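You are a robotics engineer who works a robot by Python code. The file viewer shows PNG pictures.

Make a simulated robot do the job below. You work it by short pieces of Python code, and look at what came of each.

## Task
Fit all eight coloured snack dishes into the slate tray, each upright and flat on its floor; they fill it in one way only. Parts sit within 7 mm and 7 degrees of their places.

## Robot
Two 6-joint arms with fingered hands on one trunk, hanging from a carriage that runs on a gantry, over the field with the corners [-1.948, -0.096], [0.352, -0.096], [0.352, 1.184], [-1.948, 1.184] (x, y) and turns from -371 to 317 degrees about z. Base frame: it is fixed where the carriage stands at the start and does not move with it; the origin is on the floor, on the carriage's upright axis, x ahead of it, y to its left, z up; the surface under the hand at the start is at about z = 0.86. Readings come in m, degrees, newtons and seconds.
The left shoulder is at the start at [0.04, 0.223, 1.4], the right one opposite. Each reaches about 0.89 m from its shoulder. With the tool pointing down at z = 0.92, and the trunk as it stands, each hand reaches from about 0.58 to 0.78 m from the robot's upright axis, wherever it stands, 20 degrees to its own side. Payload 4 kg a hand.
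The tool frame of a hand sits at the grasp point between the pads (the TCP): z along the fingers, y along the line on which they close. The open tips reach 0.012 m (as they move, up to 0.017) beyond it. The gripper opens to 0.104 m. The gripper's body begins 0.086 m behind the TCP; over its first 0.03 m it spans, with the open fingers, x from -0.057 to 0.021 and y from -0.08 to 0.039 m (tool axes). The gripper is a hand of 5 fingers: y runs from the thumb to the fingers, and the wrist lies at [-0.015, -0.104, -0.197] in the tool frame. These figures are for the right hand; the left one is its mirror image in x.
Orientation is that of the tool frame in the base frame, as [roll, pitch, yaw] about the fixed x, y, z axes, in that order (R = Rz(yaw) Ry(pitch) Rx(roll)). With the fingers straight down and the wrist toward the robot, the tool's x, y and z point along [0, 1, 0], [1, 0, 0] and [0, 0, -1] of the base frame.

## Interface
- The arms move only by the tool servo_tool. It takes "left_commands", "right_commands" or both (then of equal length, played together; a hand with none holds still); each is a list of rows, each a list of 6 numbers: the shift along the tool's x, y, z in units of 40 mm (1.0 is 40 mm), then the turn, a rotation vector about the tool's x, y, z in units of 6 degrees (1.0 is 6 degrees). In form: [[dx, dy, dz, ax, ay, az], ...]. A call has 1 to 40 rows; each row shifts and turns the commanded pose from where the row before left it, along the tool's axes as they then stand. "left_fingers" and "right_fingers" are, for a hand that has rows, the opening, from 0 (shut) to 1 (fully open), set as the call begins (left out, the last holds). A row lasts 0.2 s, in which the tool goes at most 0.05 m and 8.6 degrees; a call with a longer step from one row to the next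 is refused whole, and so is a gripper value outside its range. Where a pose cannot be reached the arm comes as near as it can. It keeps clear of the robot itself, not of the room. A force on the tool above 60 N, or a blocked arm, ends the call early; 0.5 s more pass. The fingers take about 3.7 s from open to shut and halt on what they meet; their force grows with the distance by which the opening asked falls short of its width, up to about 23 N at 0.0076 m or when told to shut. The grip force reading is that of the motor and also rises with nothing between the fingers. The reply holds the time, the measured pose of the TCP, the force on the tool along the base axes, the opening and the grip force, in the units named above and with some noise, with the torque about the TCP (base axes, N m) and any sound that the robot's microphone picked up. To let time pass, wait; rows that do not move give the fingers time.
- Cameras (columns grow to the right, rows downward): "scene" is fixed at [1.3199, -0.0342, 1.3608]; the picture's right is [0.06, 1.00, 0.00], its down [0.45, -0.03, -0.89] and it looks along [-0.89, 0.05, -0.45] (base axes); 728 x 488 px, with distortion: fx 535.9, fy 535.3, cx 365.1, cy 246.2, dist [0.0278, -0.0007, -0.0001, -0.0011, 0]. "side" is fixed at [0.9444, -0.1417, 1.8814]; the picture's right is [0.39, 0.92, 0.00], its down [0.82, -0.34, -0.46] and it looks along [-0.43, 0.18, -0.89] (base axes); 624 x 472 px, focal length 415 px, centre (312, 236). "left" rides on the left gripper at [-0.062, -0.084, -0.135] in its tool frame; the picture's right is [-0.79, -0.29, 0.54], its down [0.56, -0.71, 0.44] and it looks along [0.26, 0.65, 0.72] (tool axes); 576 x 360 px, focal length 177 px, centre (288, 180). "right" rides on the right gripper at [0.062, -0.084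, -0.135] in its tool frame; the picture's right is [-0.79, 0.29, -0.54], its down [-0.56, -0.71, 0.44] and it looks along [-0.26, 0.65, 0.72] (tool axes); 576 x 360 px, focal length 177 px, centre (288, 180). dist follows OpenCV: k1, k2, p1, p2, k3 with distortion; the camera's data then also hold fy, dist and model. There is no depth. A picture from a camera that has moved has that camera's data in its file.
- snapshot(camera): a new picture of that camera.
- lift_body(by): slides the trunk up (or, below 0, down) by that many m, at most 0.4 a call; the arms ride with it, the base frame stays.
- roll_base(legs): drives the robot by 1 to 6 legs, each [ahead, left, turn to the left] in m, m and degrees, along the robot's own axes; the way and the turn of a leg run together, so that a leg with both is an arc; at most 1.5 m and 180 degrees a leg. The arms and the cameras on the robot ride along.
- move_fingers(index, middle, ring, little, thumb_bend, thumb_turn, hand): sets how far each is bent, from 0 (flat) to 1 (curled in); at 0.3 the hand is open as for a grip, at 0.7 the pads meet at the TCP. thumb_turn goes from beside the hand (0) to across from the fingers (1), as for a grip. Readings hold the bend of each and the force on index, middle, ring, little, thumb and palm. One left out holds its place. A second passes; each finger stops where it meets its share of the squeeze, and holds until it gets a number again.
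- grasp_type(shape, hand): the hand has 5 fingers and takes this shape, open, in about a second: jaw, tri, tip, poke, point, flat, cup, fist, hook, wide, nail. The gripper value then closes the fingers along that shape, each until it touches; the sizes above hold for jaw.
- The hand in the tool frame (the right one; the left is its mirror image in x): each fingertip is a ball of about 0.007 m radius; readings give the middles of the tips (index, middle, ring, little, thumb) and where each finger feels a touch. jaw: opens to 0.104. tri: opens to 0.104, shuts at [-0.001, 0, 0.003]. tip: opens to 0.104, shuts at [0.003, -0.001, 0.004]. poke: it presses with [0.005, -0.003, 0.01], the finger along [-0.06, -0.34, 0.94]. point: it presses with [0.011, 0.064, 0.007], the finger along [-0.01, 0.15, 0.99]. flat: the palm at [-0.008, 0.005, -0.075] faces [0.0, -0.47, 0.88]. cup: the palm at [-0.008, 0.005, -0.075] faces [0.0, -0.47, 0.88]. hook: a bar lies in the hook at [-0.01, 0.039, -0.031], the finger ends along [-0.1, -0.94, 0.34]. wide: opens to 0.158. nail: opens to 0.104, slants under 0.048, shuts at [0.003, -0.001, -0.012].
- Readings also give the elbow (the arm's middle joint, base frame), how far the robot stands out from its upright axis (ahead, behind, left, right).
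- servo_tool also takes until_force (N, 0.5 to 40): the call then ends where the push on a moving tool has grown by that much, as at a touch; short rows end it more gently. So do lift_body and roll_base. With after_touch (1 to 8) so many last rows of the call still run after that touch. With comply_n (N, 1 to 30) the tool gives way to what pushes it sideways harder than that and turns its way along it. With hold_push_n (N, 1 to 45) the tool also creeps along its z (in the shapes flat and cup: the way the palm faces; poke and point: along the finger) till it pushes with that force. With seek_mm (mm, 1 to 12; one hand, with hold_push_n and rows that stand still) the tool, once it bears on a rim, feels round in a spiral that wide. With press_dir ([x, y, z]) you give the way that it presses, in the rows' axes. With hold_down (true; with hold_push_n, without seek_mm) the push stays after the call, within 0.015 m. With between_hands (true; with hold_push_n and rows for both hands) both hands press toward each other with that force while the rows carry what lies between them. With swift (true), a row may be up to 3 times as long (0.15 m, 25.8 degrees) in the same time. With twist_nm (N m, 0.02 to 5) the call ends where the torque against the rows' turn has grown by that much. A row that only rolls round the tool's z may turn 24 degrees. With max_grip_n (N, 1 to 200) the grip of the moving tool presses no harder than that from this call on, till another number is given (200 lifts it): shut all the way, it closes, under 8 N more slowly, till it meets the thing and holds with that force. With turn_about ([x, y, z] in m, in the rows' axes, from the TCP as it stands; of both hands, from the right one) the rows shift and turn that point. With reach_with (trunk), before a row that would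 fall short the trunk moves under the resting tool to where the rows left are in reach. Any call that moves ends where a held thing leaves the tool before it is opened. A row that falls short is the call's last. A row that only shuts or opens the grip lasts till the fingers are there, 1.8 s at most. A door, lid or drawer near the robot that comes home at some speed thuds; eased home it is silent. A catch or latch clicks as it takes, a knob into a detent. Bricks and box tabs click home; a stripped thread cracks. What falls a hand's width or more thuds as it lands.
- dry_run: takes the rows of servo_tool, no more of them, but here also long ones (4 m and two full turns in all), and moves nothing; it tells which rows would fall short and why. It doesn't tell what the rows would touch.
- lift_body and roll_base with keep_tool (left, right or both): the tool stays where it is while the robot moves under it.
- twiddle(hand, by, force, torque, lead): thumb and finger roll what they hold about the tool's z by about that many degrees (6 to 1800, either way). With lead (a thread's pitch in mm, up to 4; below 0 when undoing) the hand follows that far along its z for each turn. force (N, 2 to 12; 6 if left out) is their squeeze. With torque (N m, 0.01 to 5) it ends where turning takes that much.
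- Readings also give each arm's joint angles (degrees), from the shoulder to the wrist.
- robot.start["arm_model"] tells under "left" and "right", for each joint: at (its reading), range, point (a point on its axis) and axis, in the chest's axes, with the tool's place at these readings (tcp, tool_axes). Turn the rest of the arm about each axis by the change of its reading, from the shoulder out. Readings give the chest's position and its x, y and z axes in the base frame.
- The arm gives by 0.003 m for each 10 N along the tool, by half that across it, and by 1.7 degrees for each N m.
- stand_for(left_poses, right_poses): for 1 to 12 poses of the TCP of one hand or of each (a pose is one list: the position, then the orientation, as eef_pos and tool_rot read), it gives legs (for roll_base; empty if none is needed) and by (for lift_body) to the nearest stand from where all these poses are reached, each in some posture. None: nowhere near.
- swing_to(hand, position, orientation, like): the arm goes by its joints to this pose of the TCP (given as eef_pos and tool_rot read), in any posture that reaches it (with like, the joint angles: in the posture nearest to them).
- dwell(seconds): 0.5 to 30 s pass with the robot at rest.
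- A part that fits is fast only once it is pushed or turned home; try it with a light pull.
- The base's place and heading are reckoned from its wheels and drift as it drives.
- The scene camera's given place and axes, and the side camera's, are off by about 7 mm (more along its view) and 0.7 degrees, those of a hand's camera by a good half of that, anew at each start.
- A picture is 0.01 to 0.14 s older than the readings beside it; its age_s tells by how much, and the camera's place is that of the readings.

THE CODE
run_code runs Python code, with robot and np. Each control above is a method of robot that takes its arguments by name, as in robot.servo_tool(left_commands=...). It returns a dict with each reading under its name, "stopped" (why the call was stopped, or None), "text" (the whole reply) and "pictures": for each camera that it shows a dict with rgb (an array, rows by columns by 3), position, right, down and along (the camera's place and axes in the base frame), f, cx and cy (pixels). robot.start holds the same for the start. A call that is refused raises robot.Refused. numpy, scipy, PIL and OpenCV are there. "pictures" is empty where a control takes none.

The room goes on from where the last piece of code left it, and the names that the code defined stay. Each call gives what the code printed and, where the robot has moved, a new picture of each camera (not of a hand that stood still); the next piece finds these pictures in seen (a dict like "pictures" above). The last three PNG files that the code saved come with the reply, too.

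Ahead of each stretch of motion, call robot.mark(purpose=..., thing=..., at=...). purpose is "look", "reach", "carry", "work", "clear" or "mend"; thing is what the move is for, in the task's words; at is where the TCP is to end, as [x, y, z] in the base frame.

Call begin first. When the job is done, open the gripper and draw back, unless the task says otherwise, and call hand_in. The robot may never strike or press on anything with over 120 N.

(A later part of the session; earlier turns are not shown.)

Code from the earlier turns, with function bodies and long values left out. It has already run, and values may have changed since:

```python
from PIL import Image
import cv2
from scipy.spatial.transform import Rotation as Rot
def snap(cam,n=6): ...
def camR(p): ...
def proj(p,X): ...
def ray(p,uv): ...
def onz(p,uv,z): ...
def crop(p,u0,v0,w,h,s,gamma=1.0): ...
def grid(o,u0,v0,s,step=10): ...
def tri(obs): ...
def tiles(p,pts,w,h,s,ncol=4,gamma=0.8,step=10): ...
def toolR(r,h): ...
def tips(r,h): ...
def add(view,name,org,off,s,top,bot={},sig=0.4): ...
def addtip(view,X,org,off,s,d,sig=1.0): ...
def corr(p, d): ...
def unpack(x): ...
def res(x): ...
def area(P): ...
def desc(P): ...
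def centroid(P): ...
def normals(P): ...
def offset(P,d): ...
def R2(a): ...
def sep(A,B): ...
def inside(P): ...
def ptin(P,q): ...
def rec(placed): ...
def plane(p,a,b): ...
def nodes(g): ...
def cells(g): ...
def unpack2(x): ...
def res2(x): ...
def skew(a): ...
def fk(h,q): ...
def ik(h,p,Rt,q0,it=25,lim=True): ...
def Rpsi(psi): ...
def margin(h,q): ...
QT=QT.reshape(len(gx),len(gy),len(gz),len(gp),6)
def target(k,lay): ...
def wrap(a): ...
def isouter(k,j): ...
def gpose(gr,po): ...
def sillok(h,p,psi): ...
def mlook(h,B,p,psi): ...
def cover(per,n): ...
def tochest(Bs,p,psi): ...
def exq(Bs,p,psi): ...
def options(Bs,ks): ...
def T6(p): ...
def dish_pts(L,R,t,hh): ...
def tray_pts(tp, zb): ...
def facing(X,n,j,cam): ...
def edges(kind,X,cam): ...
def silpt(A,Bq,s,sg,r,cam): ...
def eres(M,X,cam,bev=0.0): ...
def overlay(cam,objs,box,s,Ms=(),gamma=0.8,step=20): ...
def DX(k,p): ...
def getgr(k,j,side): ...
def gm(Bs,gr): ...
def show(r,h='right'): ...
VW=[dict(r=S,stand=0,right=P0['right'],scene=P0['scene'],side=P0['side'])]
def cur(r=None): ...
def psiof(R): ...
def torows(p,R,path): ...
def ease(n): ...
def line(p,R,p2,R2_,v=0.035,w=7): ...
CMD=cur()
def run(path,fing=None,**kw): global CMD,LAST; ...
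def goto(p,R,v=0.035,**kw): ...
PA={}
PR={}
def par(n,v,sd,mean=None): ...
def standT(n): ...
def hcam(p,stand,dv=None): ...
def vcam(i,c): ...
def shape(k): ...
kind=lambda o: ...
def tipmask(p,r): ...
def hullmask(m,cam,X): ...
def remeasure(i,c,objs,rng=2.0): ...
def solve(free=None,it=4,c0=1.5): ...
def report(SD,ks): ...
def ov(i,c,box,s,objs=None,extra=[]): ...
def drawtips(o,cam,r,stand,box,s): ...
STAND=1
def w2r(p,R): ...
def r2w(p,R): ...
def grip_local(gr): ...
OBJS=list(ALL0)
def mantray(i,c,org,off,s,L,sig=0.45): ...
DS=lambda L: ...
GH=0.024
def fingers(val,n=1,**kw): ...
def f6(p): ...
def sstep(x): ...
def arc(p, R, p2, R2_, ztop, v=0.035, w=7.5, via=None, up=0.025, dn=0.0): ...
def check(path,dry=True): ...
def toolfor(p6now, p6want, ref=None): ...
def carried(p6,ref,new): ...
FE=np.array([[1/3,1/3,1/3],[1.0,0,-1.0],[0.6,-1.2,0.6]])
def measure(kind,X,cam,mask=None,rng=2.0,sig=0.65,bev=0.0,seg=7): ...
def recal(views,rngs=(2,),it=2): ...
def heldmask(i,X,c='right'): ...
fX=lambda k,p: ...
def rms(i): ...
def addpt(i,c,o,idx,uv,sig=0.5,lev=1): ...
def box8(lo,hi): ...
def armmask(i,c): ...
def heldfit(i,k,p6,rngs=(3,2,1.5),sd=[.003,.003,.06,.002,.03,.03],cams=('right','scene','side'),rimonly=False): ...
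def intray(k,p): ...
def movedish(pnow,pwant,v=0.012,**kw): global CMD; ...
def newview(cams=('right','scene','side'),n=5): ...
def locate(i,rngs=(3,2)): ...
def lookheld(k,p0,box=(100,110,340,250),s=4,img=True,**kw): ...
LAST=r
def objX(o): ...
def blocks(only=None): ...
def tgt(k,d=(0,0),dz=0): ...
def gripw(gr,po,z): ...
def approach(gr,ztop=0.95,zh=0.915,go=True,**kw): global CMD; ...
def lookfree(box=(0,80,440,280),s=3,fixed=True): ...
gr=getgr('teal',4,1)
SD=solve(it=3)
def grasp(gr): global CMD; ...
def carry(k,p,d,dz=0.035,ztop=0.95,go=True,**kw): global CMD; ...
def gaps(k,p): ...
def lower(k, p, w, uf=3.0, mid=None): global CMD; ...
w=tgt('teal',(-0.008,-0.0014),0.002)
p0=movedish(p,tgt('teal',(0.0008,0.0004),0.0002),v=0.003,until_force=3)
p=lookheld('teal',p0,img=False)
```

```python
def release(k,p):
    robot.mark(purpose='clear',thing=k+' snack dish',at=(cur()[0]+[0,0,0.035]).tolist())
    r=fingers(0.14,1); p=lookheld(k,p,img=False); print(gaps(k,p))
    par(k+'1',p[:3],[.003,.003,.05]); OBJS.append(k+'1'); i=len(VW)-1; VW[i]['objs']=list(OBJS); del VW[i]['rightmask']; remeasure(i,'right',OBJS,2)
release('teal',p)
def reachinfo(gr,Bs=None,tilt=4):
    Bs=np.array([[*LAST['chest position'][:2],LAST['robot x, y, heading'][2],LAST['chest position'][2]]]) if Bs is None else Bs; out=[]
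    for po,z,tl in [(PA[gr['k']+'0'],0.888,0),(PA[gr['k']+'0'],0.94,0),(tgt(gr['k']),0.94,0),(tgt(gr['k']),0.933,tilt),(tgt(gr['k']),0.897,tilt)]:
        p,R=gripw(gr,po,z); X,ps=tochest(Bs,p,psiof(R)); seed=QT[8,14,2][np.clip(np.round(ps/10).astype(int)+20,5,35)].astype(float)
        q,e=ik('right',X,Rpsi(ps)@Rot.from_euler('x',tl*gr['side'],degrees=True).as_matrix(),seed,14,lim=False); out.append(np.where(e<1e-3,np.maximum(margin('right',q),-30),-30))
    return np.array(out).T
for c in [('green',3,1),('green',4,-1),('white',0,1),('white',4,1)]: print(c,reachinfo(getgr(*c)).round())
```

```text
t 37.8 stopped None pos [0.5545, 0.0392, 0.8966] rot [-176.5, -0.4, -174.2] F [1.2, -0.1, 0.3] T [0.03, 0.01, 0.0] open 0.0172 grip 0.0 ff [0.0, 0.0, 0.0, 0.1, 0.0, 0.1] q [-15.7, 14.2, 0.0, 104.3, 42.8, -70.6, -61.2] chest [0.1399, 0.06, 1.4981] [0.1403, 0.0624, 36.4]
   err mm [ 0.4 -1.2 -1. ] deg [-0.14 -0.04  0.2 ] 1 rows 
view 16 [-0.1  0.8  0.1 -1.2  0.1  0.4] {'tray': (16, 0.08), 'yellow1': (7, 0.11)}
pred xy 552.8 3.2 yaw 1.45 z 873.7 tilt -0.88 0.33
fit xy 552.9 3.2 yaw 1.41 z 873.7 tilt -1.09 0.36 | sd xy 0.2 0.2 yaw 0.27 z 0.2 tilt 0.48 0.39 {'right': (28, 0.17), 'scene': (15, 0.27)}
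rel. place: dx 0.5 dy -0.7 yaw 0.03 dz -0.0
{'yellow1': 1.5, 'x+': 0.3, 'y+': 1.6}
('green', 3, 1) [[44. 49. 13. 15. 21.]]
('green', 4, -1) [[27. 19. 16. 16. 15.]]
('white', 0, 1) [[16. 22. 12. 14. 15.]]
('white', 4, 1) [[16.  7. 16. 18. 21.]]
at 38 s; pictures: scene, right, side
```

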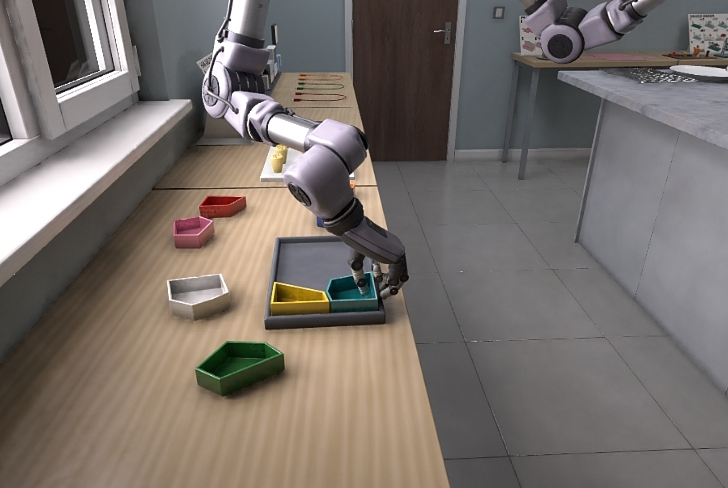

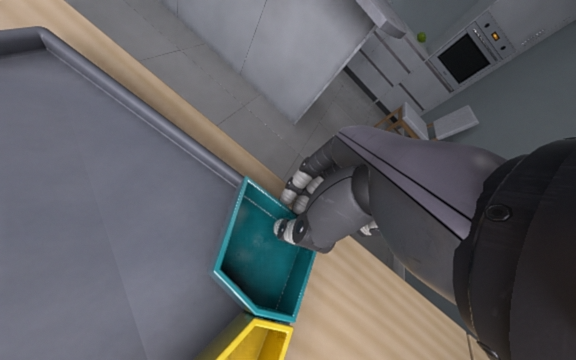

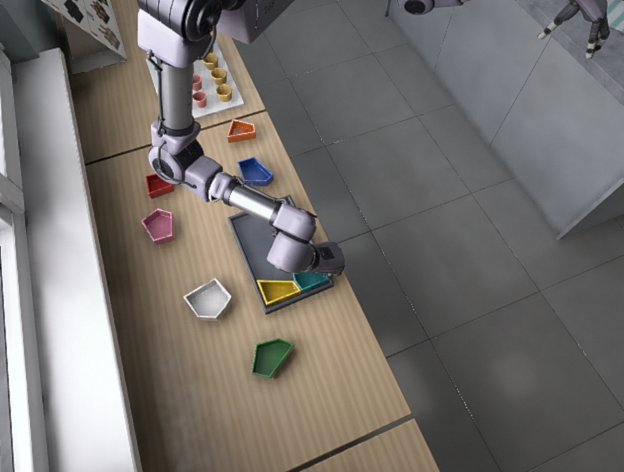

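```python
gr=getgr('green',3,1); p=None
if approach(gr):
    i=lookfree(); SD=solve(it=2); remeasure(i,'right',OBJS,2); SD=solve(it=2); report(SD,['right','z','g','tray','st1','v%d'%i]); print(rms(i))
    for o in OBJS:
        if o[-1]=='1': print(o,intray(o[:-1],PA[o]))
    Image.fromarray(ov(i,'right',(150,150,220,210),3)).save('b.png')
    if np.abs(PA['v%d'%i][:3]).max()<0.002 and rms(i).get('green0',(0,))[0]>10:
        p=grasp(gr)
        if p is not None: p=carry('green',p,(-0.010,0.001),dz=0.038,ztop=0.945)
```

```text
20 rows; margins [38, 35, 31, 30, 29, 29, 30, 31, 32, 33, 34, 35, 36, 38, 40, 42, 44, 47, 48, 49] end q [-15.  30.  85.  -8. -59.  81.]
  least y (y,z): elbow [-0.3111  1.2288] wrist [-0.1511  1.1123] cam [-0.0943  1.05  ]
  dry: every row is in reach
right fingertips at the last pose, as now bent (base frame): [[0.763, -0.191, 0.91], [0.754, -0.205, 0.91], [0.728, -0.209, 0.97], [0.719, -0.222, 0.977], [0.733, -0.182, 0.912]]
t 42.3 stopped None pos [0.7469, -0.1898, 0.9145] rot [-179.6, 0.0, 60.1] F [-0.7, 0.1, -0.3] T [0.01, -0.03, 0.01] open 0.0198 grip 0.1 ff [0.0, 0.1, 0.0, 0.0, 0.1, 0.0] q [-15.0, 30.0, 0.0, 85.0, -7.9, -59.1, 80.9] chest [0.1398, 0.0599, 1.4981] [0.1403, 0.0624, 36.4]
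   err mm [-2.  -0.2 -0.5] deg [ 0.2   0.35 -0.3 ] 20 rows 
view 17 [ 0.2  0.5 -0.4 -1.2  0.1  0.5] {'green0': (32, 0.25)}
right [-0.3  4.  -3.7  7.  -8.3 -1.9] +- [0.5 0.4 0.5 1.5 1.5 1.3]
z [863.7  28. ] +- [0.7 0.2]
g [279.7 170.1  93.7  93.7  55.7 133.2 184.6  69.6 162.3 208.8  60.4  69.3  88.5  86.  120.3  96.2 156.   69.  207.2  94.7 247.2  86.3   0.8] +- [1.5 0.8 1.2 0.5 1.1 1.4 1.1 0.8 0.9 1.1 0.7 0.6 0.9 0.6 0.9 0.5 0.8 0.5 1.1 0.5 1.2 0.4 0.2]
tray [454.6 -45.4  24.1 280.3 170.1  10.8  17.9   6.8   4.1] +- [0.7 0.4 1.9 0.7 0.4 0.2 0.6 0.4 0.8]
st1 [-0.3 -0.2 -2.1] +- [0.6 0.5 1.6]
v17 [ 0.2  0.4 -0.2 -0.6  0.2 -0.1] +- [0.4 0.5 0.5 1.8 1.8 1.9]
{'green0': (32, 0.08)}
yellow1 rel. place: dx 0.3 dy -0.5 yaw -0.93
teal1 rel. place: dx 0.9 dy -0.6 yaw 0.04
local corr [ 0.6  0.2 -0.1]
t 43.5 stopped None pos [0.7503, -0.1912, 0.8871] rot [179.9, -0.2, 60.6] F [0.5, 0.2, 0.1] T [0.0, 0.03, 0.04] open 0.0198 grip 0.1 ff [0.1, 0.0, 0.1, 0.0, 0.0, 0.0] q [-12.6, 27.5, 0.0, 77.7, -11.0, -53.3, 80.9] chest [0.1398, 0.06, 1.4981] [0.1403, 0.0624, 36.4]
   err mm [ 1.  -1.6 -0.5] deg [ 0.12 -0.19  0.11] 4 rows 
t 45.2 stopped None pos [0.7502, -0.1911, 0.8871] rot [179.7, -0.2, 60.5] F [-0.9, 0.5, 0.8] T [-0.01, -0.06, 0.0] open 0.0002 grip 20.1 ff [10.9, 7.4, 0.1, 0.1, 18.0, 0.0] q [-12.6, 27.5, 0.0, 77.7, -11.1, -53.3, 81.0] chest [0.1399, 0.06, 1.4981] [0.1403, 0.0624, 36.4]
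   err mm [ 0.9 -1.5 -0.5] deg [ 0.03 -0.36  0.01] 1 rows 
[[0.0055, 0.0013, 0.0041], [-0.0106, -0.0006, 0.0031], None, None, [-0.0009, -0.0039, 0.0023]]
view 18 [0. 0. 0. 0. 0. 0.] {}
pred xy 713.5 -161.5 yaw -303.63 z 863.7 tilt 0.00 0.00
fit xy 712.4 -161.7 yaw -304.00 z 863.7 tilt -0.26 0.68 | sd xy 0.2 0.2 yaw 0.18 z 0.2 tilt 0.26 0.32 {'right': (27, 0.11), 'scene': (22, 0.24), 'side': (3, 0.1)}
rel. place: dx 198.6 dy -85.1 yaw 54.62 dz -9.8
12 rows; margins [44, 47, 50, 48, 41, 35, 29, 24, 20, 17, 16, 16] end q [-27.  -2. 107. -35. -99. 120.]
  least y (y,z): elbow [-0.2739  1.2068] wrist [-0.1528  1.09  ] cam [-0.0958  1.0281]
  dry: every row is in reach
right fingertips at the last pose, as now bent (base frame): [[0.505, -0.131, 0.932], [0.489, -0.132, 0.933], [0.471, -0.121, 0.995], [0.455, -0.12, 1.0], [0.498, -0.118, 0.934]]
t 48.1 stopped None pos [0.4992, -0.1271, 0.9366] rot [179.2, -0.6, 5.9] F [-0.4, 0.6, -1.3] T [-0.05, -0.01, 0.02] open 0.0 grip 20.4 ff [10.6, 8.0, 0.0, 0.0, 18.7, 0.0] q [-26.7, -2.5, 0.0, 107.5, -35.3, -99.7, 120.0] chest [0.1399, 0.06, 1.4981] [0.1403, 0.0624, 36.4]
   err mm [0.3 0.9 1.4] deg [-0.05  0.16  0.02] 12 rows 
view 19 [ 0.7  0.8  0.7  3.8 -1.6  0.5] {'white0': (12, 0.17), 'tray': (20, 0.14), 'yellow1': (34, 0.07), 'teal1': (20, 0.09)}
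pred xy 502.0 -79.7 yaw 1.39 z 912.8 tilt -0.05 0.16
fit xy 501.9 -82.3 yaw 1.46 z 908.7 tilt -4.29 1.91 | sd xy 0.2 0.4 yaw 0.22 z 0.2 tilt 0.61 0.39 {'right': (15, 0.07), 'scene': (15, 0.22), 'side': (10, 0.2)}
rel. place: dx -9.9 dy -0.7 yaw 0.08 dz 35.2
at 48 s; pictures: scene, right, side, b.png, a.png
```

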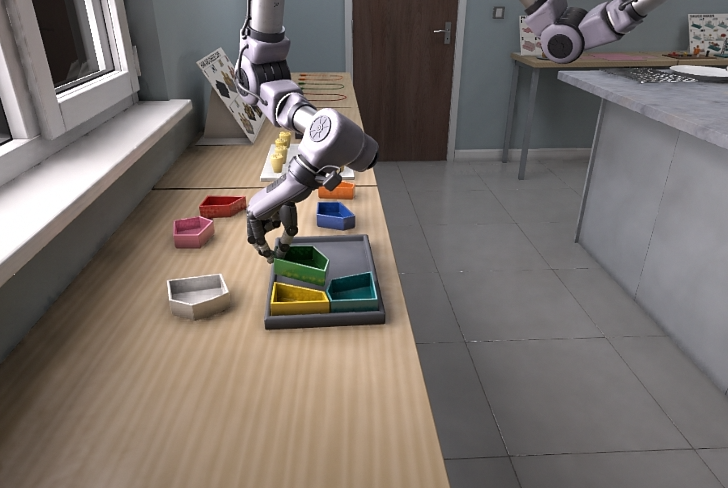

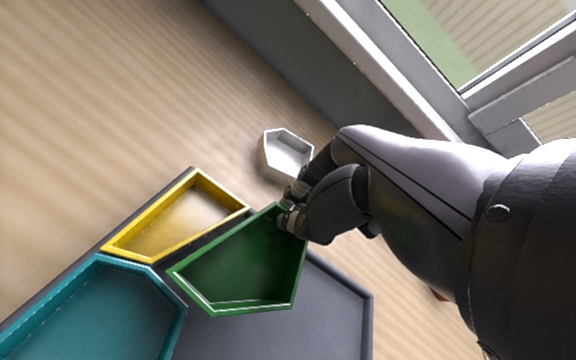

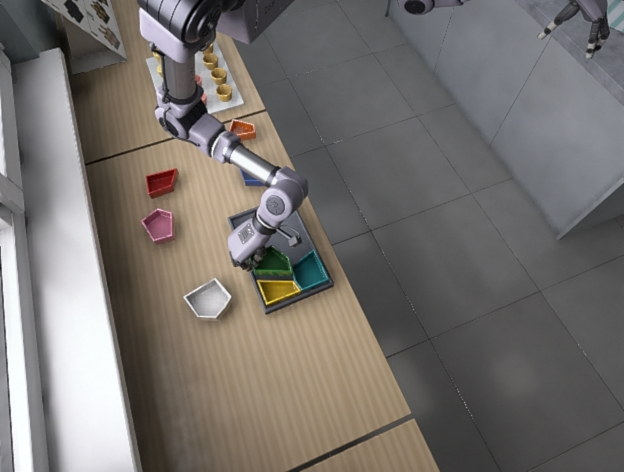

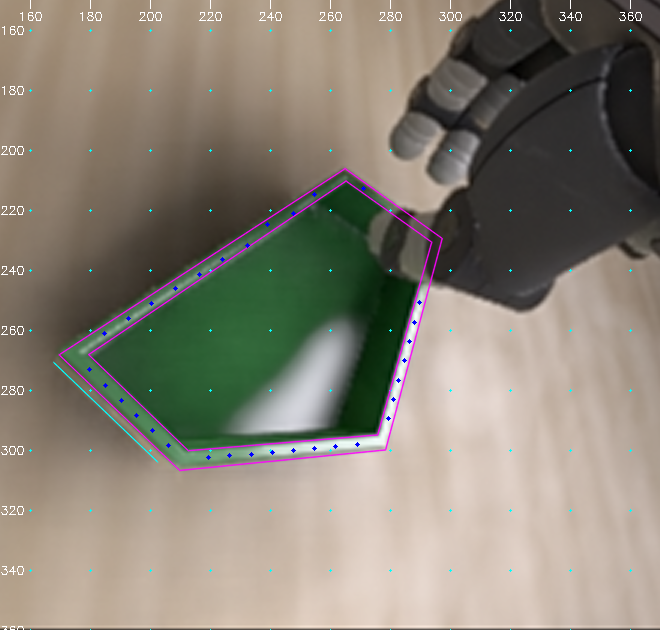

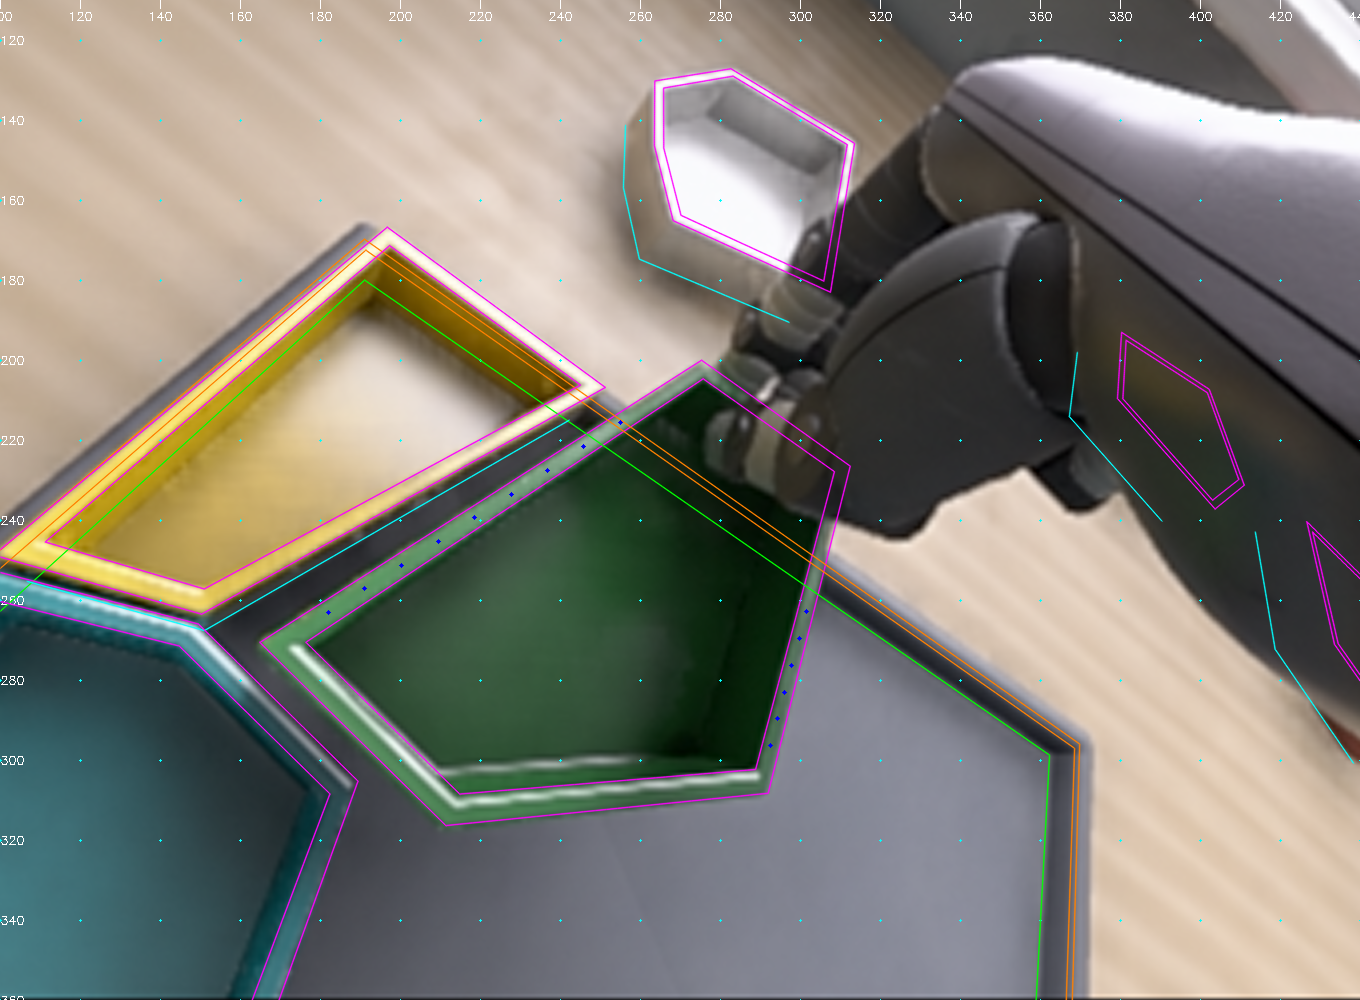

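```python
w=tgt('green',(-0.011,0.0008),0.0025); print(gaps('green',w))
p0=lower('green',p,w); p=lookheld('green',p0,s=3); print(gaps('green',p))
```

```text
{'yellow1': 11.7, 'teal1': 2.8, 'y-': 1.7}
t 50.2 stopped None pos [0.4964, -0.1273, 0.9007] rot [-176.9, -3.1, 5.7] F [0.3, 0.4, -1.3] T [-0.05, -0.02, -0.02] open 0.0 grip 20.3 ff [11.4, 7.7, 0.1, 0.0, 19.2, 0.0] q [-28.4, -1.7, 0.0, 103.2, -31.8, -90.9, 125.3] chest [0.1398, 0.06, 1.4981] [0.1403, 0.0624, 36.4]
   err mm [-0.7  0.3  0.3] deg [-0.16 -0.19  0.  ] 9 rows 
view 20 [ 0.3  2.1  0.1  1.9 -2.1  0.1] {'white0': (13, 0.11), 'tray': (14, 0.31), 'yellow1': (36, 0.11), 'teal1': (22, 0.07)}
pred xy 500.1 -80.6 yaw 1.38 z 876.2 tilt -0.16 -0.19
fit xy 498.7 -80.3 yaw -1.27 z 876.0 tilt 0.78 0.01 | sd xy 0.2 0.5 yaw 0.34 z 0.3 tilt 0.88 0.38 {'right': (14, 0.27), 'scene': (10, 0.13), 'side': (9, 0.65)}
rel. place: dx -13.0 dy 1.4 yaw -2.64 dz 2.5
{'teal1': 3.3, 'y-': 1.7}
at 50 s; pictures: scene, right, side, a.png
```

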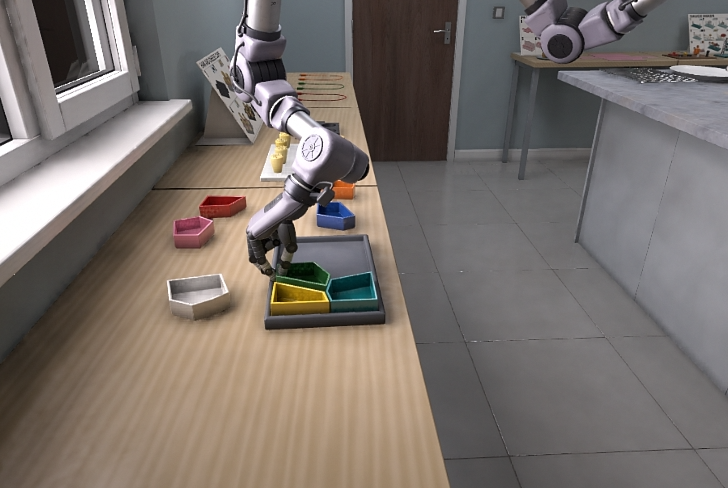

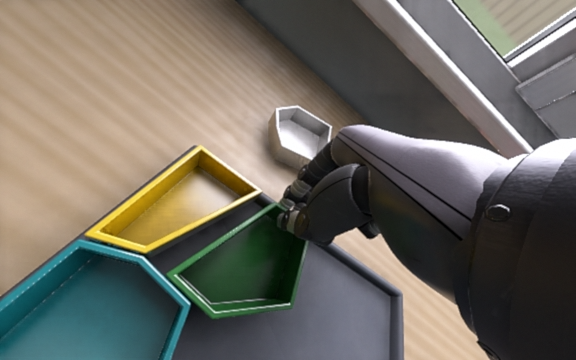

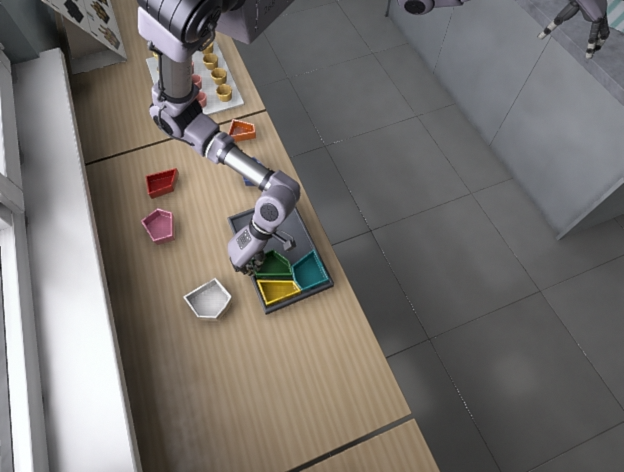

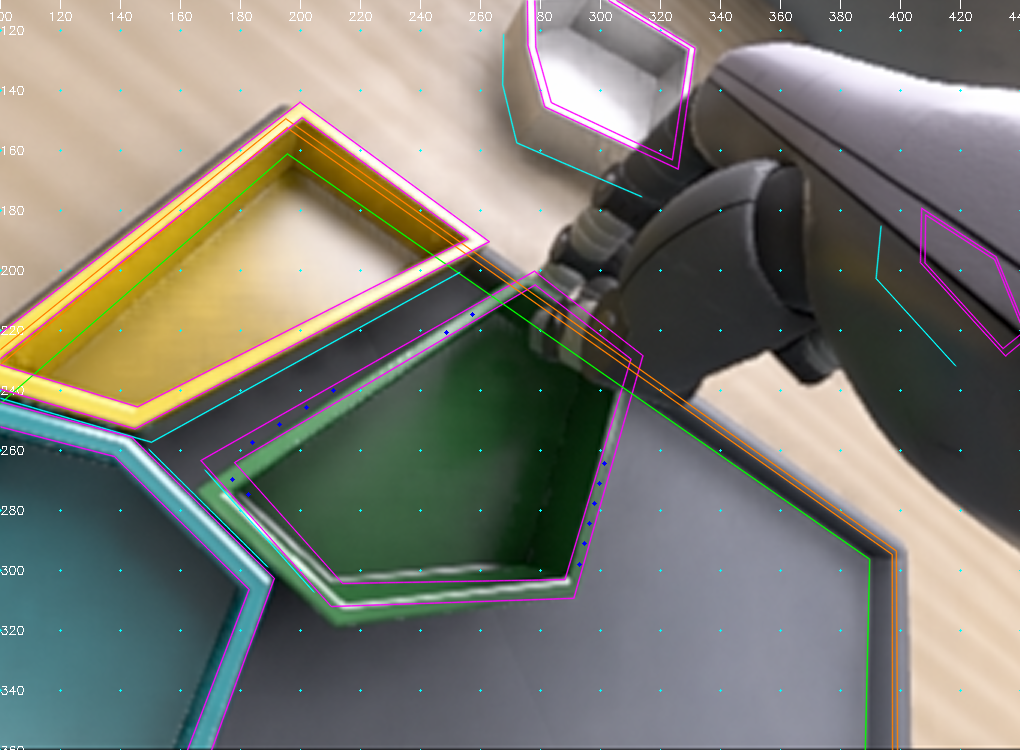

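```python
def to6(R,t):
    ax=np.cross([0,0,1],R[:,2]); n=np.linalg.norm(ax); ax=ax*np.arcsin(n)/max(n,1e-9); Rz=Rot.from_rotvec(ax).as_matrix().T@R
    return np.array([t[0],t[1],np.arctan2(Rz[1,0],Rz[0,0]),t[2],ax[0],ax[1]])
def camcarry(p,j,i):
    a,b=vcam(j,'right'),vcam(i,'right'); Rd=camR(b).T@np.linalg.inv(camR(a).T); R,t=T6(p); return to6(Rd@R,Rd@(t-a['position'])+b['position'])
def heldfit2(i,k,p0,**kw):
    FE[0]=(1 if k=='white' else 0.3)/3
    try: return heldfit(i,k,p0,**kw)
    finally: FE[0]=1/3
def refit(i,k,p0,box=(100,110,340,250),s=3,img=True,**kw):
    print('pred',f6(p0)); p,M=heldfit2(i,k,p0,**kw); print(intray(k,p)); VW[i]['held']=(k,p)
    if img: Image.fromarray(overlay(vcam(i,'right'),[('dish',fX(k,p))]+[(kind(o),objX(o)) for o in OBJS],box,s,[M['right']])).save('a.png')
    return p
def lookheld(k,p0,**kw):
    i=newview(); h=VW[i-1].get('held'); same=h is not None and h[0]==k
    if np.linalg.norm(cur()[0]-cur(VW[i-1]['r'])[0])<0.06: PA['v%d'%i]=PA['v%d'%(i-1)].copy(); PR['v%d'%i][0][:]=0.7*PA['v%d'%i]
    if same: p0=camcarry(h[1],i-1,i)
    heldmask(i,fX(k,p0)); locate(i)
    if same: p0=camcarry(h[1],i-1,i)
    return refit(i,k,p0,**kw)
SD=solve(it=2); report(SD,['right','z','g','tray','st1','v19','v20'])
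refit(19,'green',VW[19]['held'][1],img=False)
p=refit(20,'green',camcarry(VW[19]['held'][1],19,20)); print(gaps('green',p))
```

```text
right [ 0.1  4.4 -3.6  8.1 -9.1 -1. ] +- [0.4 0.4 0.5 1.2 1.2 1.2]
z [863.6  27.9] +- [0.7 0.2]
g [279.5 170.   93.6  93.6  55.7 133.3 184.5  69.7 162.3 208.5  60.4  69.3  88.3  86.  120.1  96.1 155.9  68.9 207.1  94.7 247.1  86.2   0.8] +- [1.4 0.8 1.2 0.5 1.1 1.4 1.1 0.8 0.9 1.  0.7 0.6 0.9 0.6 0.8 0.5 0.8 0.5 1.1 0.5 1.1 0.4 0.2]
tray [454.4 -45.5  24.5 280.4 170.1  10.8  17.8   7.    3.8] +- [0.7 0.4 1.8 0.6 0.4 0.2 0.6 0.4 0.8]
st1 [-0.5 -0.1 -1.4] +- [0.6 0.5 1.6]
v19 [ 0.1  0.   0.7  1.8 -0.2  0.4] +- [0.4 0.4 0.3 1.3 1.4 1.2]
v20 [-0.2  1.2  0.1 -0.4 -0.7 -0.1] +- [0.4 0.4 0.3 1.2 1.3 1.1]
pred xy 501.9 -82.3 yaw 1.46 z 908.7 tilt -4.29 1.91
fit xy 502.2 -82.2 yaw 1.51 z 908.8 tilt -4.56 1.75 | sd xy 0.1 0.3 yaw 0.21 z 0.2 tilt 0.55 0.33 {'right': (16, 0.03), 'scene': (15, 0.18), 'side': (8, 0.76)}
rel. place: dx -9.5 dy -0.5 yaw 0.11 dz 35.1
pred xy 499.1 -79.6 yaw 1.59 z 875.5 tilt -0.28 -0.27
fit xy 498.4 -80.0 yaw 2.52 z 874.9 tilt -1.66 0.05 | sd xy 0.2 0.3 yaw 0.21 z 0.2 tilt 0.62 0.32 {'right': (19, 0.03), 'scene': (10, 0.07), 'side': (8, 0.4)}
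rel. place: dx -13.2 dy 1.7 yaw 1.11 dz 1.2
{'teal1': 0.7, 'y-': 2.0}
at 50 s; pictures: a.png
```

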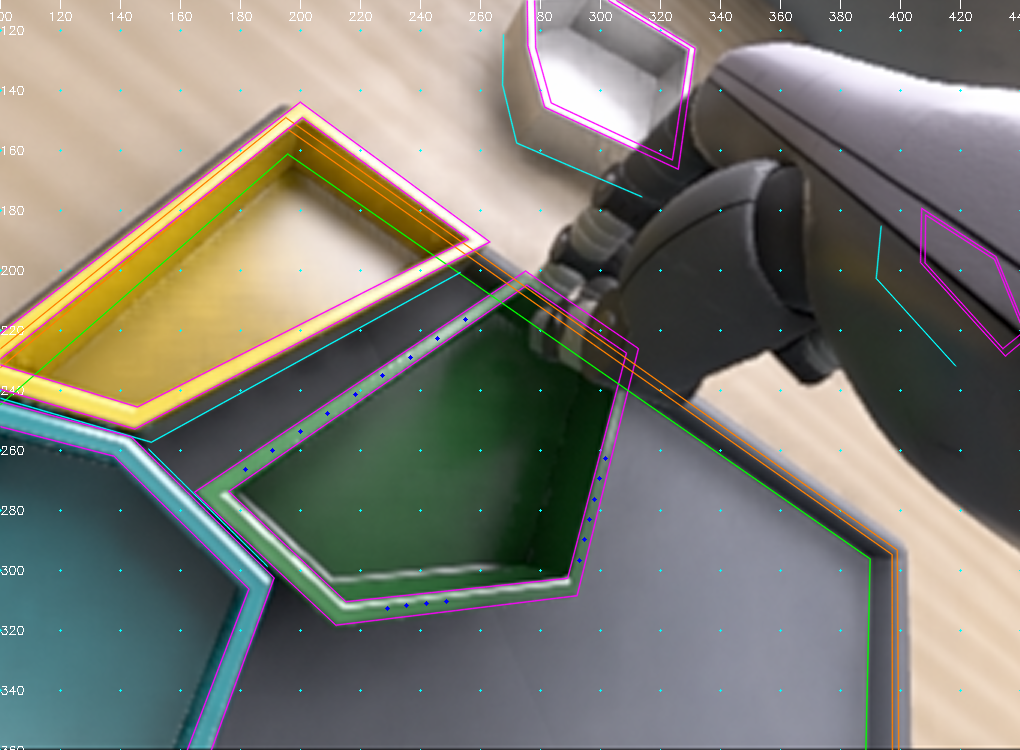

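```python
w=tgt('green',(0.0008,-0.0003),0.0004); print(gaps('green',w))
p0=movedish(p,w,v=0.004,until_force=3); p=lookheld('green',p0); print(gaps('green',p))
```

```text
{'yellow1': 0.6, 'teal1': 1.4, 'y-': 0.6}
t 51.6 stopped None pos [0.5085, -0.1295, 0.8973] rot [-175.5, -3.3, 4.5] F [-0.1, 0.8, -1.5] T [-0.08, -0.03, -0.03] open 0.0 grip 20.0 ff [11.3, 7.6, 0.1, 0.0, 19.1, 0.1] q [-27.3, 0.8, 0.0, 102.7, -28.0, -91.5, 126.4] chest [0.1398, 0.06, 1.4981] [0.1403, 0.0624, 36.4]
   err mm [-1.   0.1 -1.2] deg [-0.25 -0.01 -0.01] 6 rows 
view 21 [-0.7  0.3 -0.3  0.9 -0.4  0.6] {'white0': (14, 0.1), 'tray': (21, 0.1), 'yellow1': (26, 0.08), 'teal1': (18, 0.05)}
pred xy 512.4 -82.0 yaw 1.45 z 873.6 tilt -0.31 0.01
fit xy 511.7 -81.2 yaw -0.52 z 873.6 tilt 0.57 2.13 | sd xy 0.2 0.3 yaw 0.24 z 0.2 tilt 0.68 0.39 {'right': (18, 0.17), 'scene': (11, 0.2), 'side': (6, 0.1)}
rel. place: dx 0.1 dy 0.3 yaw -1.93 dz -0.1
{'yellow1': 0.2, 'teal1': 1.0, 'y-': 0.7}
at 52 s; pictures: scene, right, side, a.png
```

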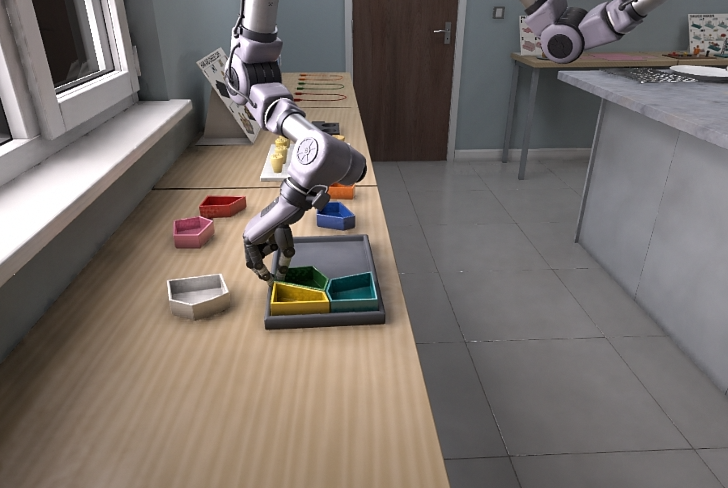

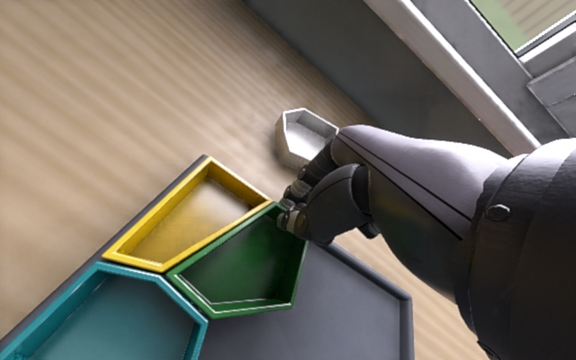

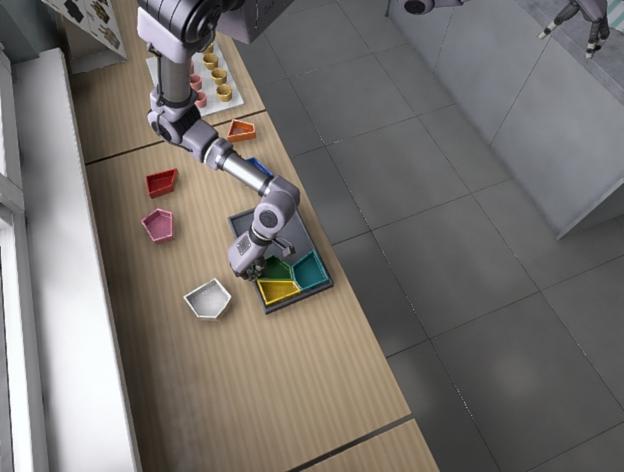

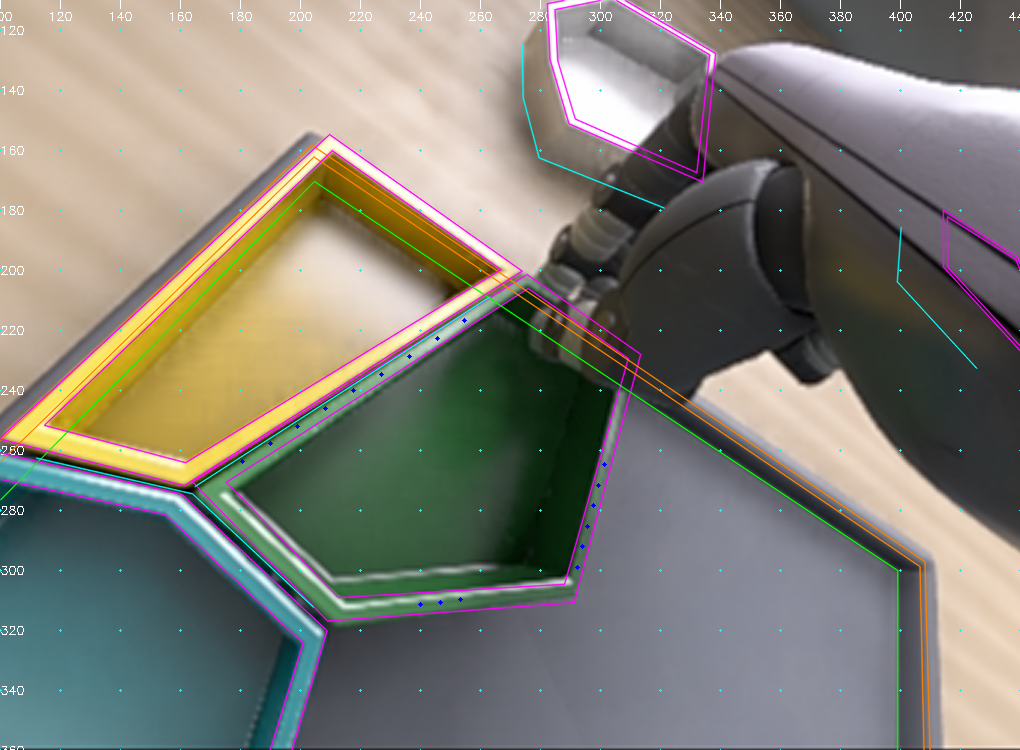

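```python
TIGHT=dict(rngs=(1.2,1.0),sd=[.001,.001,.02,.001,.015,.015],rimonly=True)
p=refit(21,'green',camcarry(VW[20]['held'][1],20,21),img=False,**TIGHT); print(gaps('green',p))
def release(k,p):
    robot.mark(purpose='clear',thing=k+' snack dish',at=(cur()[0]+[0,0,0.035]).tolist())
    r=fingers(0.14,1); p=lookheld(k,p,img=False,**TIGHT); print(gaps(k,p))
    par(k+'1',p[:3],[.003,.003,.05]); OBJS.append(k+'1'); i=len(VW)-1; VW[i]['objs']=list(OBJS); del VW[i]['rightmask']; remeasure(i,'right',OBJS,1.2)
def locate(i,rngs=(3,1.5)):
    for rg in rngs: remeasure(i,'right',VW[i]['objs'],rg); SD=solve(['v%d'%i],it=3,c0=rg)
    print('view',i,(PA['v%d'%i]*1e3).round(1),rms(i))
def placed():
    for o in OBJS:
        if o[-1]=='1': print(o,intray(o[:-1],PA[o]))
def fetch(gr,d,ztop=0.945,dz=0.038,za=0.95,**kw):
    k=gr['k']
    if not approach(gr,ztop=za): return None
    i=lookfree(); solve(it=2); remeasure(i,'right',OBJS,1.5); SD=solve(it=1); report(SD,['right','tray','v%d'%i]); print(rms(i)); placed()
    if np.abs(PA['v%d'%i][:3]).max()<0.002 and rms(i).get(k+'0',(0,))[0]>10:
        p=grasp(gr)
        if p is not None: return carry(k,p,d,dz=dz,ztop=ztop,**kw)
release('green',p)
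gr=getgr('white',4,1); p=fetch(gr,(-0.006,0.004),ztop=0.94,za=0.937)
```

```text
pred xy 512.4 -82.0 yaw 1.45 z 873.6 tilt -0.31 0.01
fit xy 511.8 -81.9 yaw 0.15 z 873.3 tilt -0.21 1.68 | sd xy 0.2 0.6 yaw 0.40 z 0.3 tilt 0.61 0.49 {'right': (12, 0.12), 'scene': (9, 0.15), 'side': (5, 0.08)}
rel. place: dx 0.1 dy -0.5 yaw -1.26 dz -0.3
{'yellow1': 0.8, 'teal1': 1.5, 'y-': 0.1}
t 53.1 stopped None pos [0.5098, -0.1283, 0.8971] rot [-175.3, -3.3, 4.6] F [0.8, 0.2, -0.5] T [0.01, 0.03, -0.02] open 0.016 grip 0.1 ff [0.1, 0.0, 0.0, 0.1, 0.0, 0.1] q [-27.2, 0.9, 0.0, 102.7, -27.8, -91.4, 126.4] chest [0.1399, 0.06, 1.4981] [0.1403, 0.0624, 36.4]
   err mm [ 0.3  1.3 -1.4] deg [-0.05  0.    0.1 ] 1 rows 
view 22 [ 0.4 -0.1  0.   0.2  1.   0.3] {'white0': (16, 0.17), 'tray': (21, 0.08), 'yellow1': (26, 0.12), 'teal1': (17, 0.08)}
pred xy 512.8 -81.9 yaw 0.13 z 873.3 tilt -0.20 1.65
fit xy 512.4 -81.5 yaw 0.16 z 873.2 tilt 0.27 1.86 | sd xy 0.2 0.6 yaw 0.27 z 0.3 tilt 0.80 0.43 {'right': (16, 0.14), 'scene': (8, 0.06), 'side': (4, 0.12)}
rel. place: dx 0.7 dy -0.1 yaw -1.25 dz -0.5
{'yellow1': 0.3, 'teal1': 1.2, 'y-': 0.5}
12 rows; margins [22, 20, 22, 26, 29, 26, 23, 19, 16, 14, 12, 12] end q [-54.  37. 101. -25. -43. 107.]
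  least y (y,z): elbow [-0.3841  1.3133] wrist [-0.2503  1.1123] cam [-0.1857  1.05  ]
  dry: every row is in reach
right fingertips at the last pose, as now bent (base frame): [[0.58, -0.273, 0.911], [0.574, -0.289, 0.912], [0.549, -0.296, 0.971], [0.541, -0.31, 0.978], [0.551, -0.269, 0.912]]
t 55.9 stopped None pos [0.5623, -0.2734, 0.9151] rot [-179.6, 0.2, 68.9] F [0.5, -0.3, -0.1] T [0.02, 0.01, -0.02] open 0.0195 grip 0.1 ff [0.1, 0.0, 0.0, 0.0, 0.0, 0.0] q [-54.6, 36.9, 0.0, 101.5, -24.1, -43.2, 107.1] chest [0.1398, 0.06, 1.4981] [0.1403, 0.0624, 36.4]
   err mm [-3.4  0.2  0.1] deg [-0.04  0.45 -0.19] 12 rows 
view 23 [-0.4  0.4  0.6 -0.7 -0.9 -2.2] {'white0': (36, 0.1), 'tray': (10, 0.23), 'yellow1': (18, 0.09)}
right [-0.   4.4 -3.6  8.2 -9.  -1. ] +- [0.4 0.3 0.5 1.1 1.  1.1]
tray [454.5 -45.5  24.5 280.5 170.2  10.9  17.7   7.    3.9] +- [0.6 0.4 1.7 0.6 0.3 0.2 0.5 0.4 0.8]
v23 [-0.4  0.5  0.5 -0.3 -0.1 -1.1] +- [0.4 0.4 0.3 1.6 1.6 1.3]
{'white0': (35, 0.05), 'tray': (10, 0.05), 'yellow1': (18, 0.04), 'green1': (5, 0.09)}
yellow1 rel. place: dx 0.7 dy -0.5 yaw -0.83
teal1 rel. place: dx 1.3 dy -0.4 yaw -0.02
green1 rel. place: dx 1.3 dy -0.7 yaw 0.18
local corr [0.2 0.1 0.8]
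t 57.0 stopped None pos [0.5694, -0.2738, 0.8882] rot [179.9, -0.1, 68.9] F [-0.1, 0.1, -0.6] T [0.0, 0.0, -0.01] open 0.0195 grip 0.0 ff [0.0, 0.1, 0.0, 0.0, 0.0, 0.0] q [-49.4, 32.6, 0.0, 94.6, -26.4, -39.3, 104.8] chest [0.1399, 0.06, 1.4981] [0.1403, 0.0624, 36.4]
   err mm [ 3.5 -0.3 -0.2] deg [ 0.06 -0.13 -0.13] 4 rows 
t 58.7 stopped None pos [0.5694, -0.2739, 0.8879] rot [179.8, -0.1, 68.9] F [-0.3, 0.0, 0.4] T [-0.03, -0.02, 0.02] open 0.0027 grip 20.4 ff [9.2, 7.0, 0.1, 0.1, 16.4, 0.0] q [-49.3, 32.6, 0.0, 94.5, -26.5, -39.3, 104.8] chest [0.1398, 0.06, 1.4981] [0.1403, 0.0624, 36.4]
   err mm [ 3.5 -0.4 -0.5] deg [ 0.02 -0.22 -0.13] 1 rows 
[[0.0059, 0.0002, 0.0025], [-0.0097, 0.0004, 0.0022], None, None, [0.0002, -0.0042, 0.0019]]
view 24 [-1.1  0.1 -0.6 -0.6 -1.5  0. ] {'tray': (11, 0.05), 'yellow1': (14, 0.07)}
pred xy 523.7 -255.7 yaw -77.82 z 863.6 tilt 0.00 0.00
fit xy 525.5 -255.7 yaw -77.56 z 862.9 tilt 0.50 -1.08 | sd xy 0.1 0.1 yaw 0.12 z 0.2 tilt 0.17 0.33 {'right': (35, 0.05), 'scene': (10, 0.4), 'side': (5, 0.35)}
rel. place: dx 94.1 dy -169.6 yaw -78.97 dz -10.8
15 rows; margins [16, 13, 10, 8, 7, 7, 8, 8, 9, 10, 11, 13, 14, 16, 16] end q [-50.  10. 125.  20. -41. -23.]
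  least y (y,z): elbow [-0.3957  1.3321] wrist [-0.2504  1.1047] cam [-0.1859  1.0288]
  dry: every row is in reach
right fingertips at the last pose, as now bent (base frame): [[0.443, -0.039, 0.934], [0.456, -0.048, 0.935], [0.464, -0.065, 0.997], [0.476, -0.076, 1.003], [0.441, -0.054, 0.935]]
t 62.4 stopped None pos [0.4437, -0.0468, 0.9374] rot [-179.5, 0.5, 148.0] F [-0.5, 0.5, -1.1] T [0.09, -0.03, 0.03] open 0.0009 grip 20.0 ff [10.1, 7.5, 0.1, 0.1, 17.9, 0.0] q [-50.2, 10.3, 0.0, 125.7, 20.3, -40.2, -23.0] chest [0.1398, 0.06, 1.4981] [0.1403, 0.0624, 36.4]
   err mm [-4.2 -1.7  1.4] deg [0.24 0.15 0.13] 15 rows 
view 25 [ 0.5 -0.4 -1.2 -0.5  0.8  0.4] {'tray': (24, 0.06), 'yellow1': (10, 0.07)}
pred xy 418.7 -85.8 yaw 1.55 z 915.2 tilt 0.35 0.06
fit xy 419.8 -85.8 yaw 1.82 z 912.0 tilt 1.28 0.16 | sd xy 0.2 0.3 yaw 0.20 z 0.4 tilt 0.78 0.28 {'right': (31, 0.23), 'scene': (10, 0.89), 'side': (5, 0.43)}
rel. place: dx -7.4 dy 2.8 yaw 0.42 dz 38.3
at 62 s; pictures: scene, right, side, a.png
```

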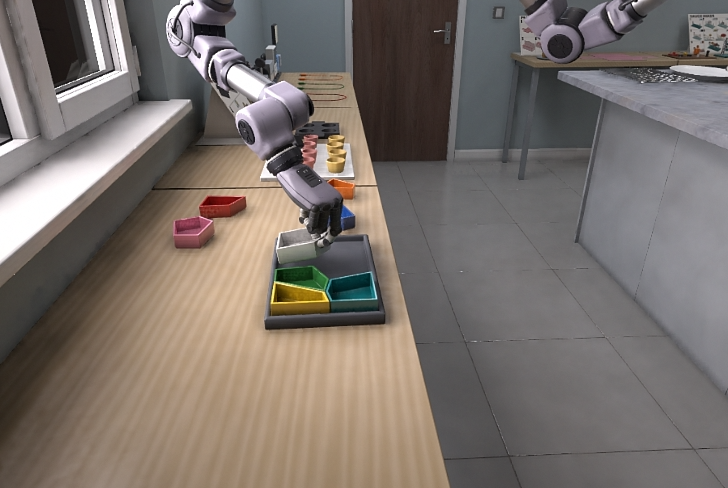

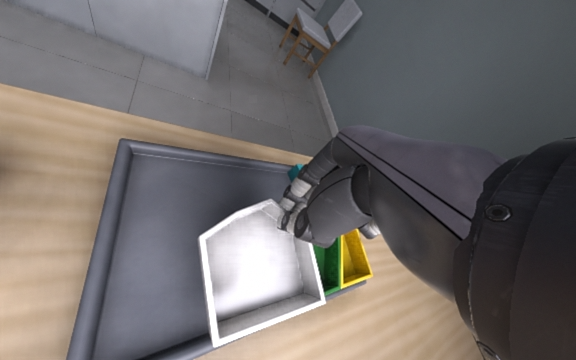

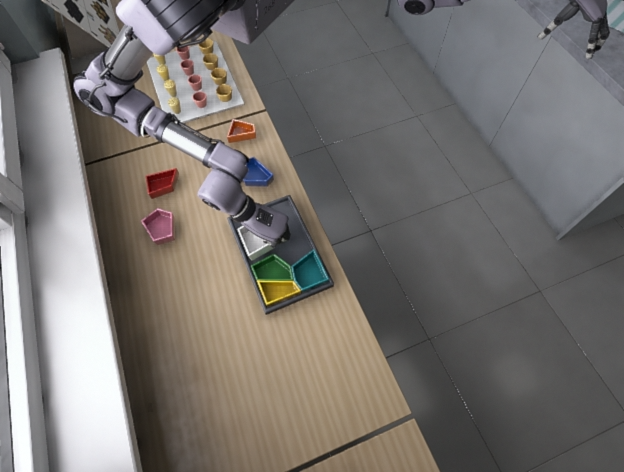

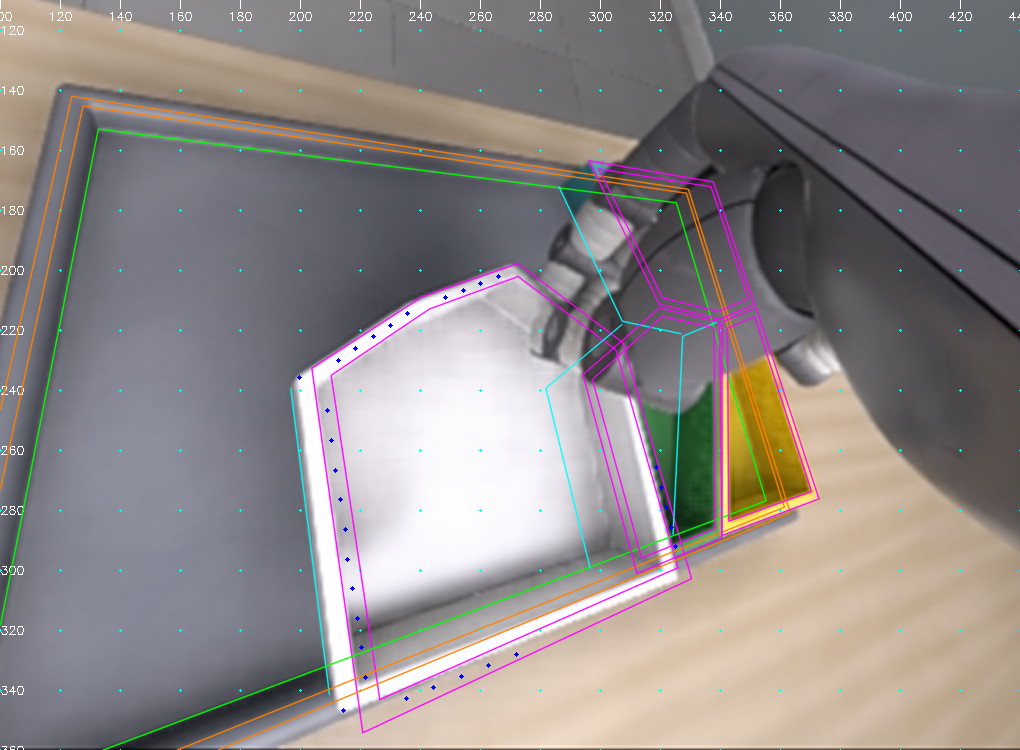

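```python
import io,contextlib
def droopfit(i,k,p0,**kw):
    pw,Rw=r2w(*cur(VW[i]['r'])); best=None
    for an in [0,2,3.5,5,6.5,8,10]:
        Rd=Rot.from_rotvec(Rw[:,0]*np.radians(an)*SIDE).as_matrix(); R,t=T6(p0); q=to6(Rd@R,Rd@(t-pw)+pw)
        if q[3]>p0[3]: Rd=Rd.T; q=to6(Rd@R,Rd@(t-pw)+pw)
        with contextlib.redirect_stdout(io.StringIO()): p,M=heldfit2(i,k,q,rngs=(3,1.5,1.2),sd=[.003,.003,.05,.003,.04,.04])
        s=sum((1/(1+eres(M[c],fX(k,p),vcam(i,c))**2)).sum() for c in M); print(an,round(s,1),f6(p))
        if best is None or s>best[0]: best=(s,p)
    return refit(i,k,best[1],rngs=(1.2,1.2),**kw)
SIDE=1
p=droopfit(25,'white',camcarry(VW[24]['held'][1],24,25)); print(gaps('white',p))
```

```text
0 23.2 xy 419.8 -86.0 yaw 1.72 z 912.1 tilt 0.94 0.22
2 24.4 xy 419.8 -85.8 yaw 1.82 z 912.1 tilt 1.27 0.12
3.5 25.6 xy 418.1 -85.4 yaw 2.75 z 909.3 tilt 4.42 -1.79
5 44.9 xy 421.3 -83.6 yaw 2.12 z 906.1 tilt 6.34 -6.64
6.5 44.9 xy 421.3 -83.6 yaw 2.13 z 906.2 tilt 6.41 -6.63
8 44.8 xy 421.3 -83.6 yaw 2.13 z 906.2 tilt 6.50 -6.62
10 44.8 xy 421.3 -83.6 yaw 2.14 z 906.2 tilt 6.55 -6.62
pred xy 421.3 -83.6 yaw 2.13 z 906.2 tilt 6.41 -6.63
fit xy 421.4 -83.6 yaw 2.13 z 906.1 tilt 6.39 -6.66 | sd xy 0.2 0.2 yaw 0.13 z 0.3 tilt 0.61 0.27 {'right': (34, 0.05), 'scene': (11, 0.11), 'side': (6, 0.19)}
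rel. place: dx -5.8 dy 5.0 yaw 0.73 dz 32.4
{'green1': 7.7, 'y-': 5.9}
at 62 s; pictures: a.png
```

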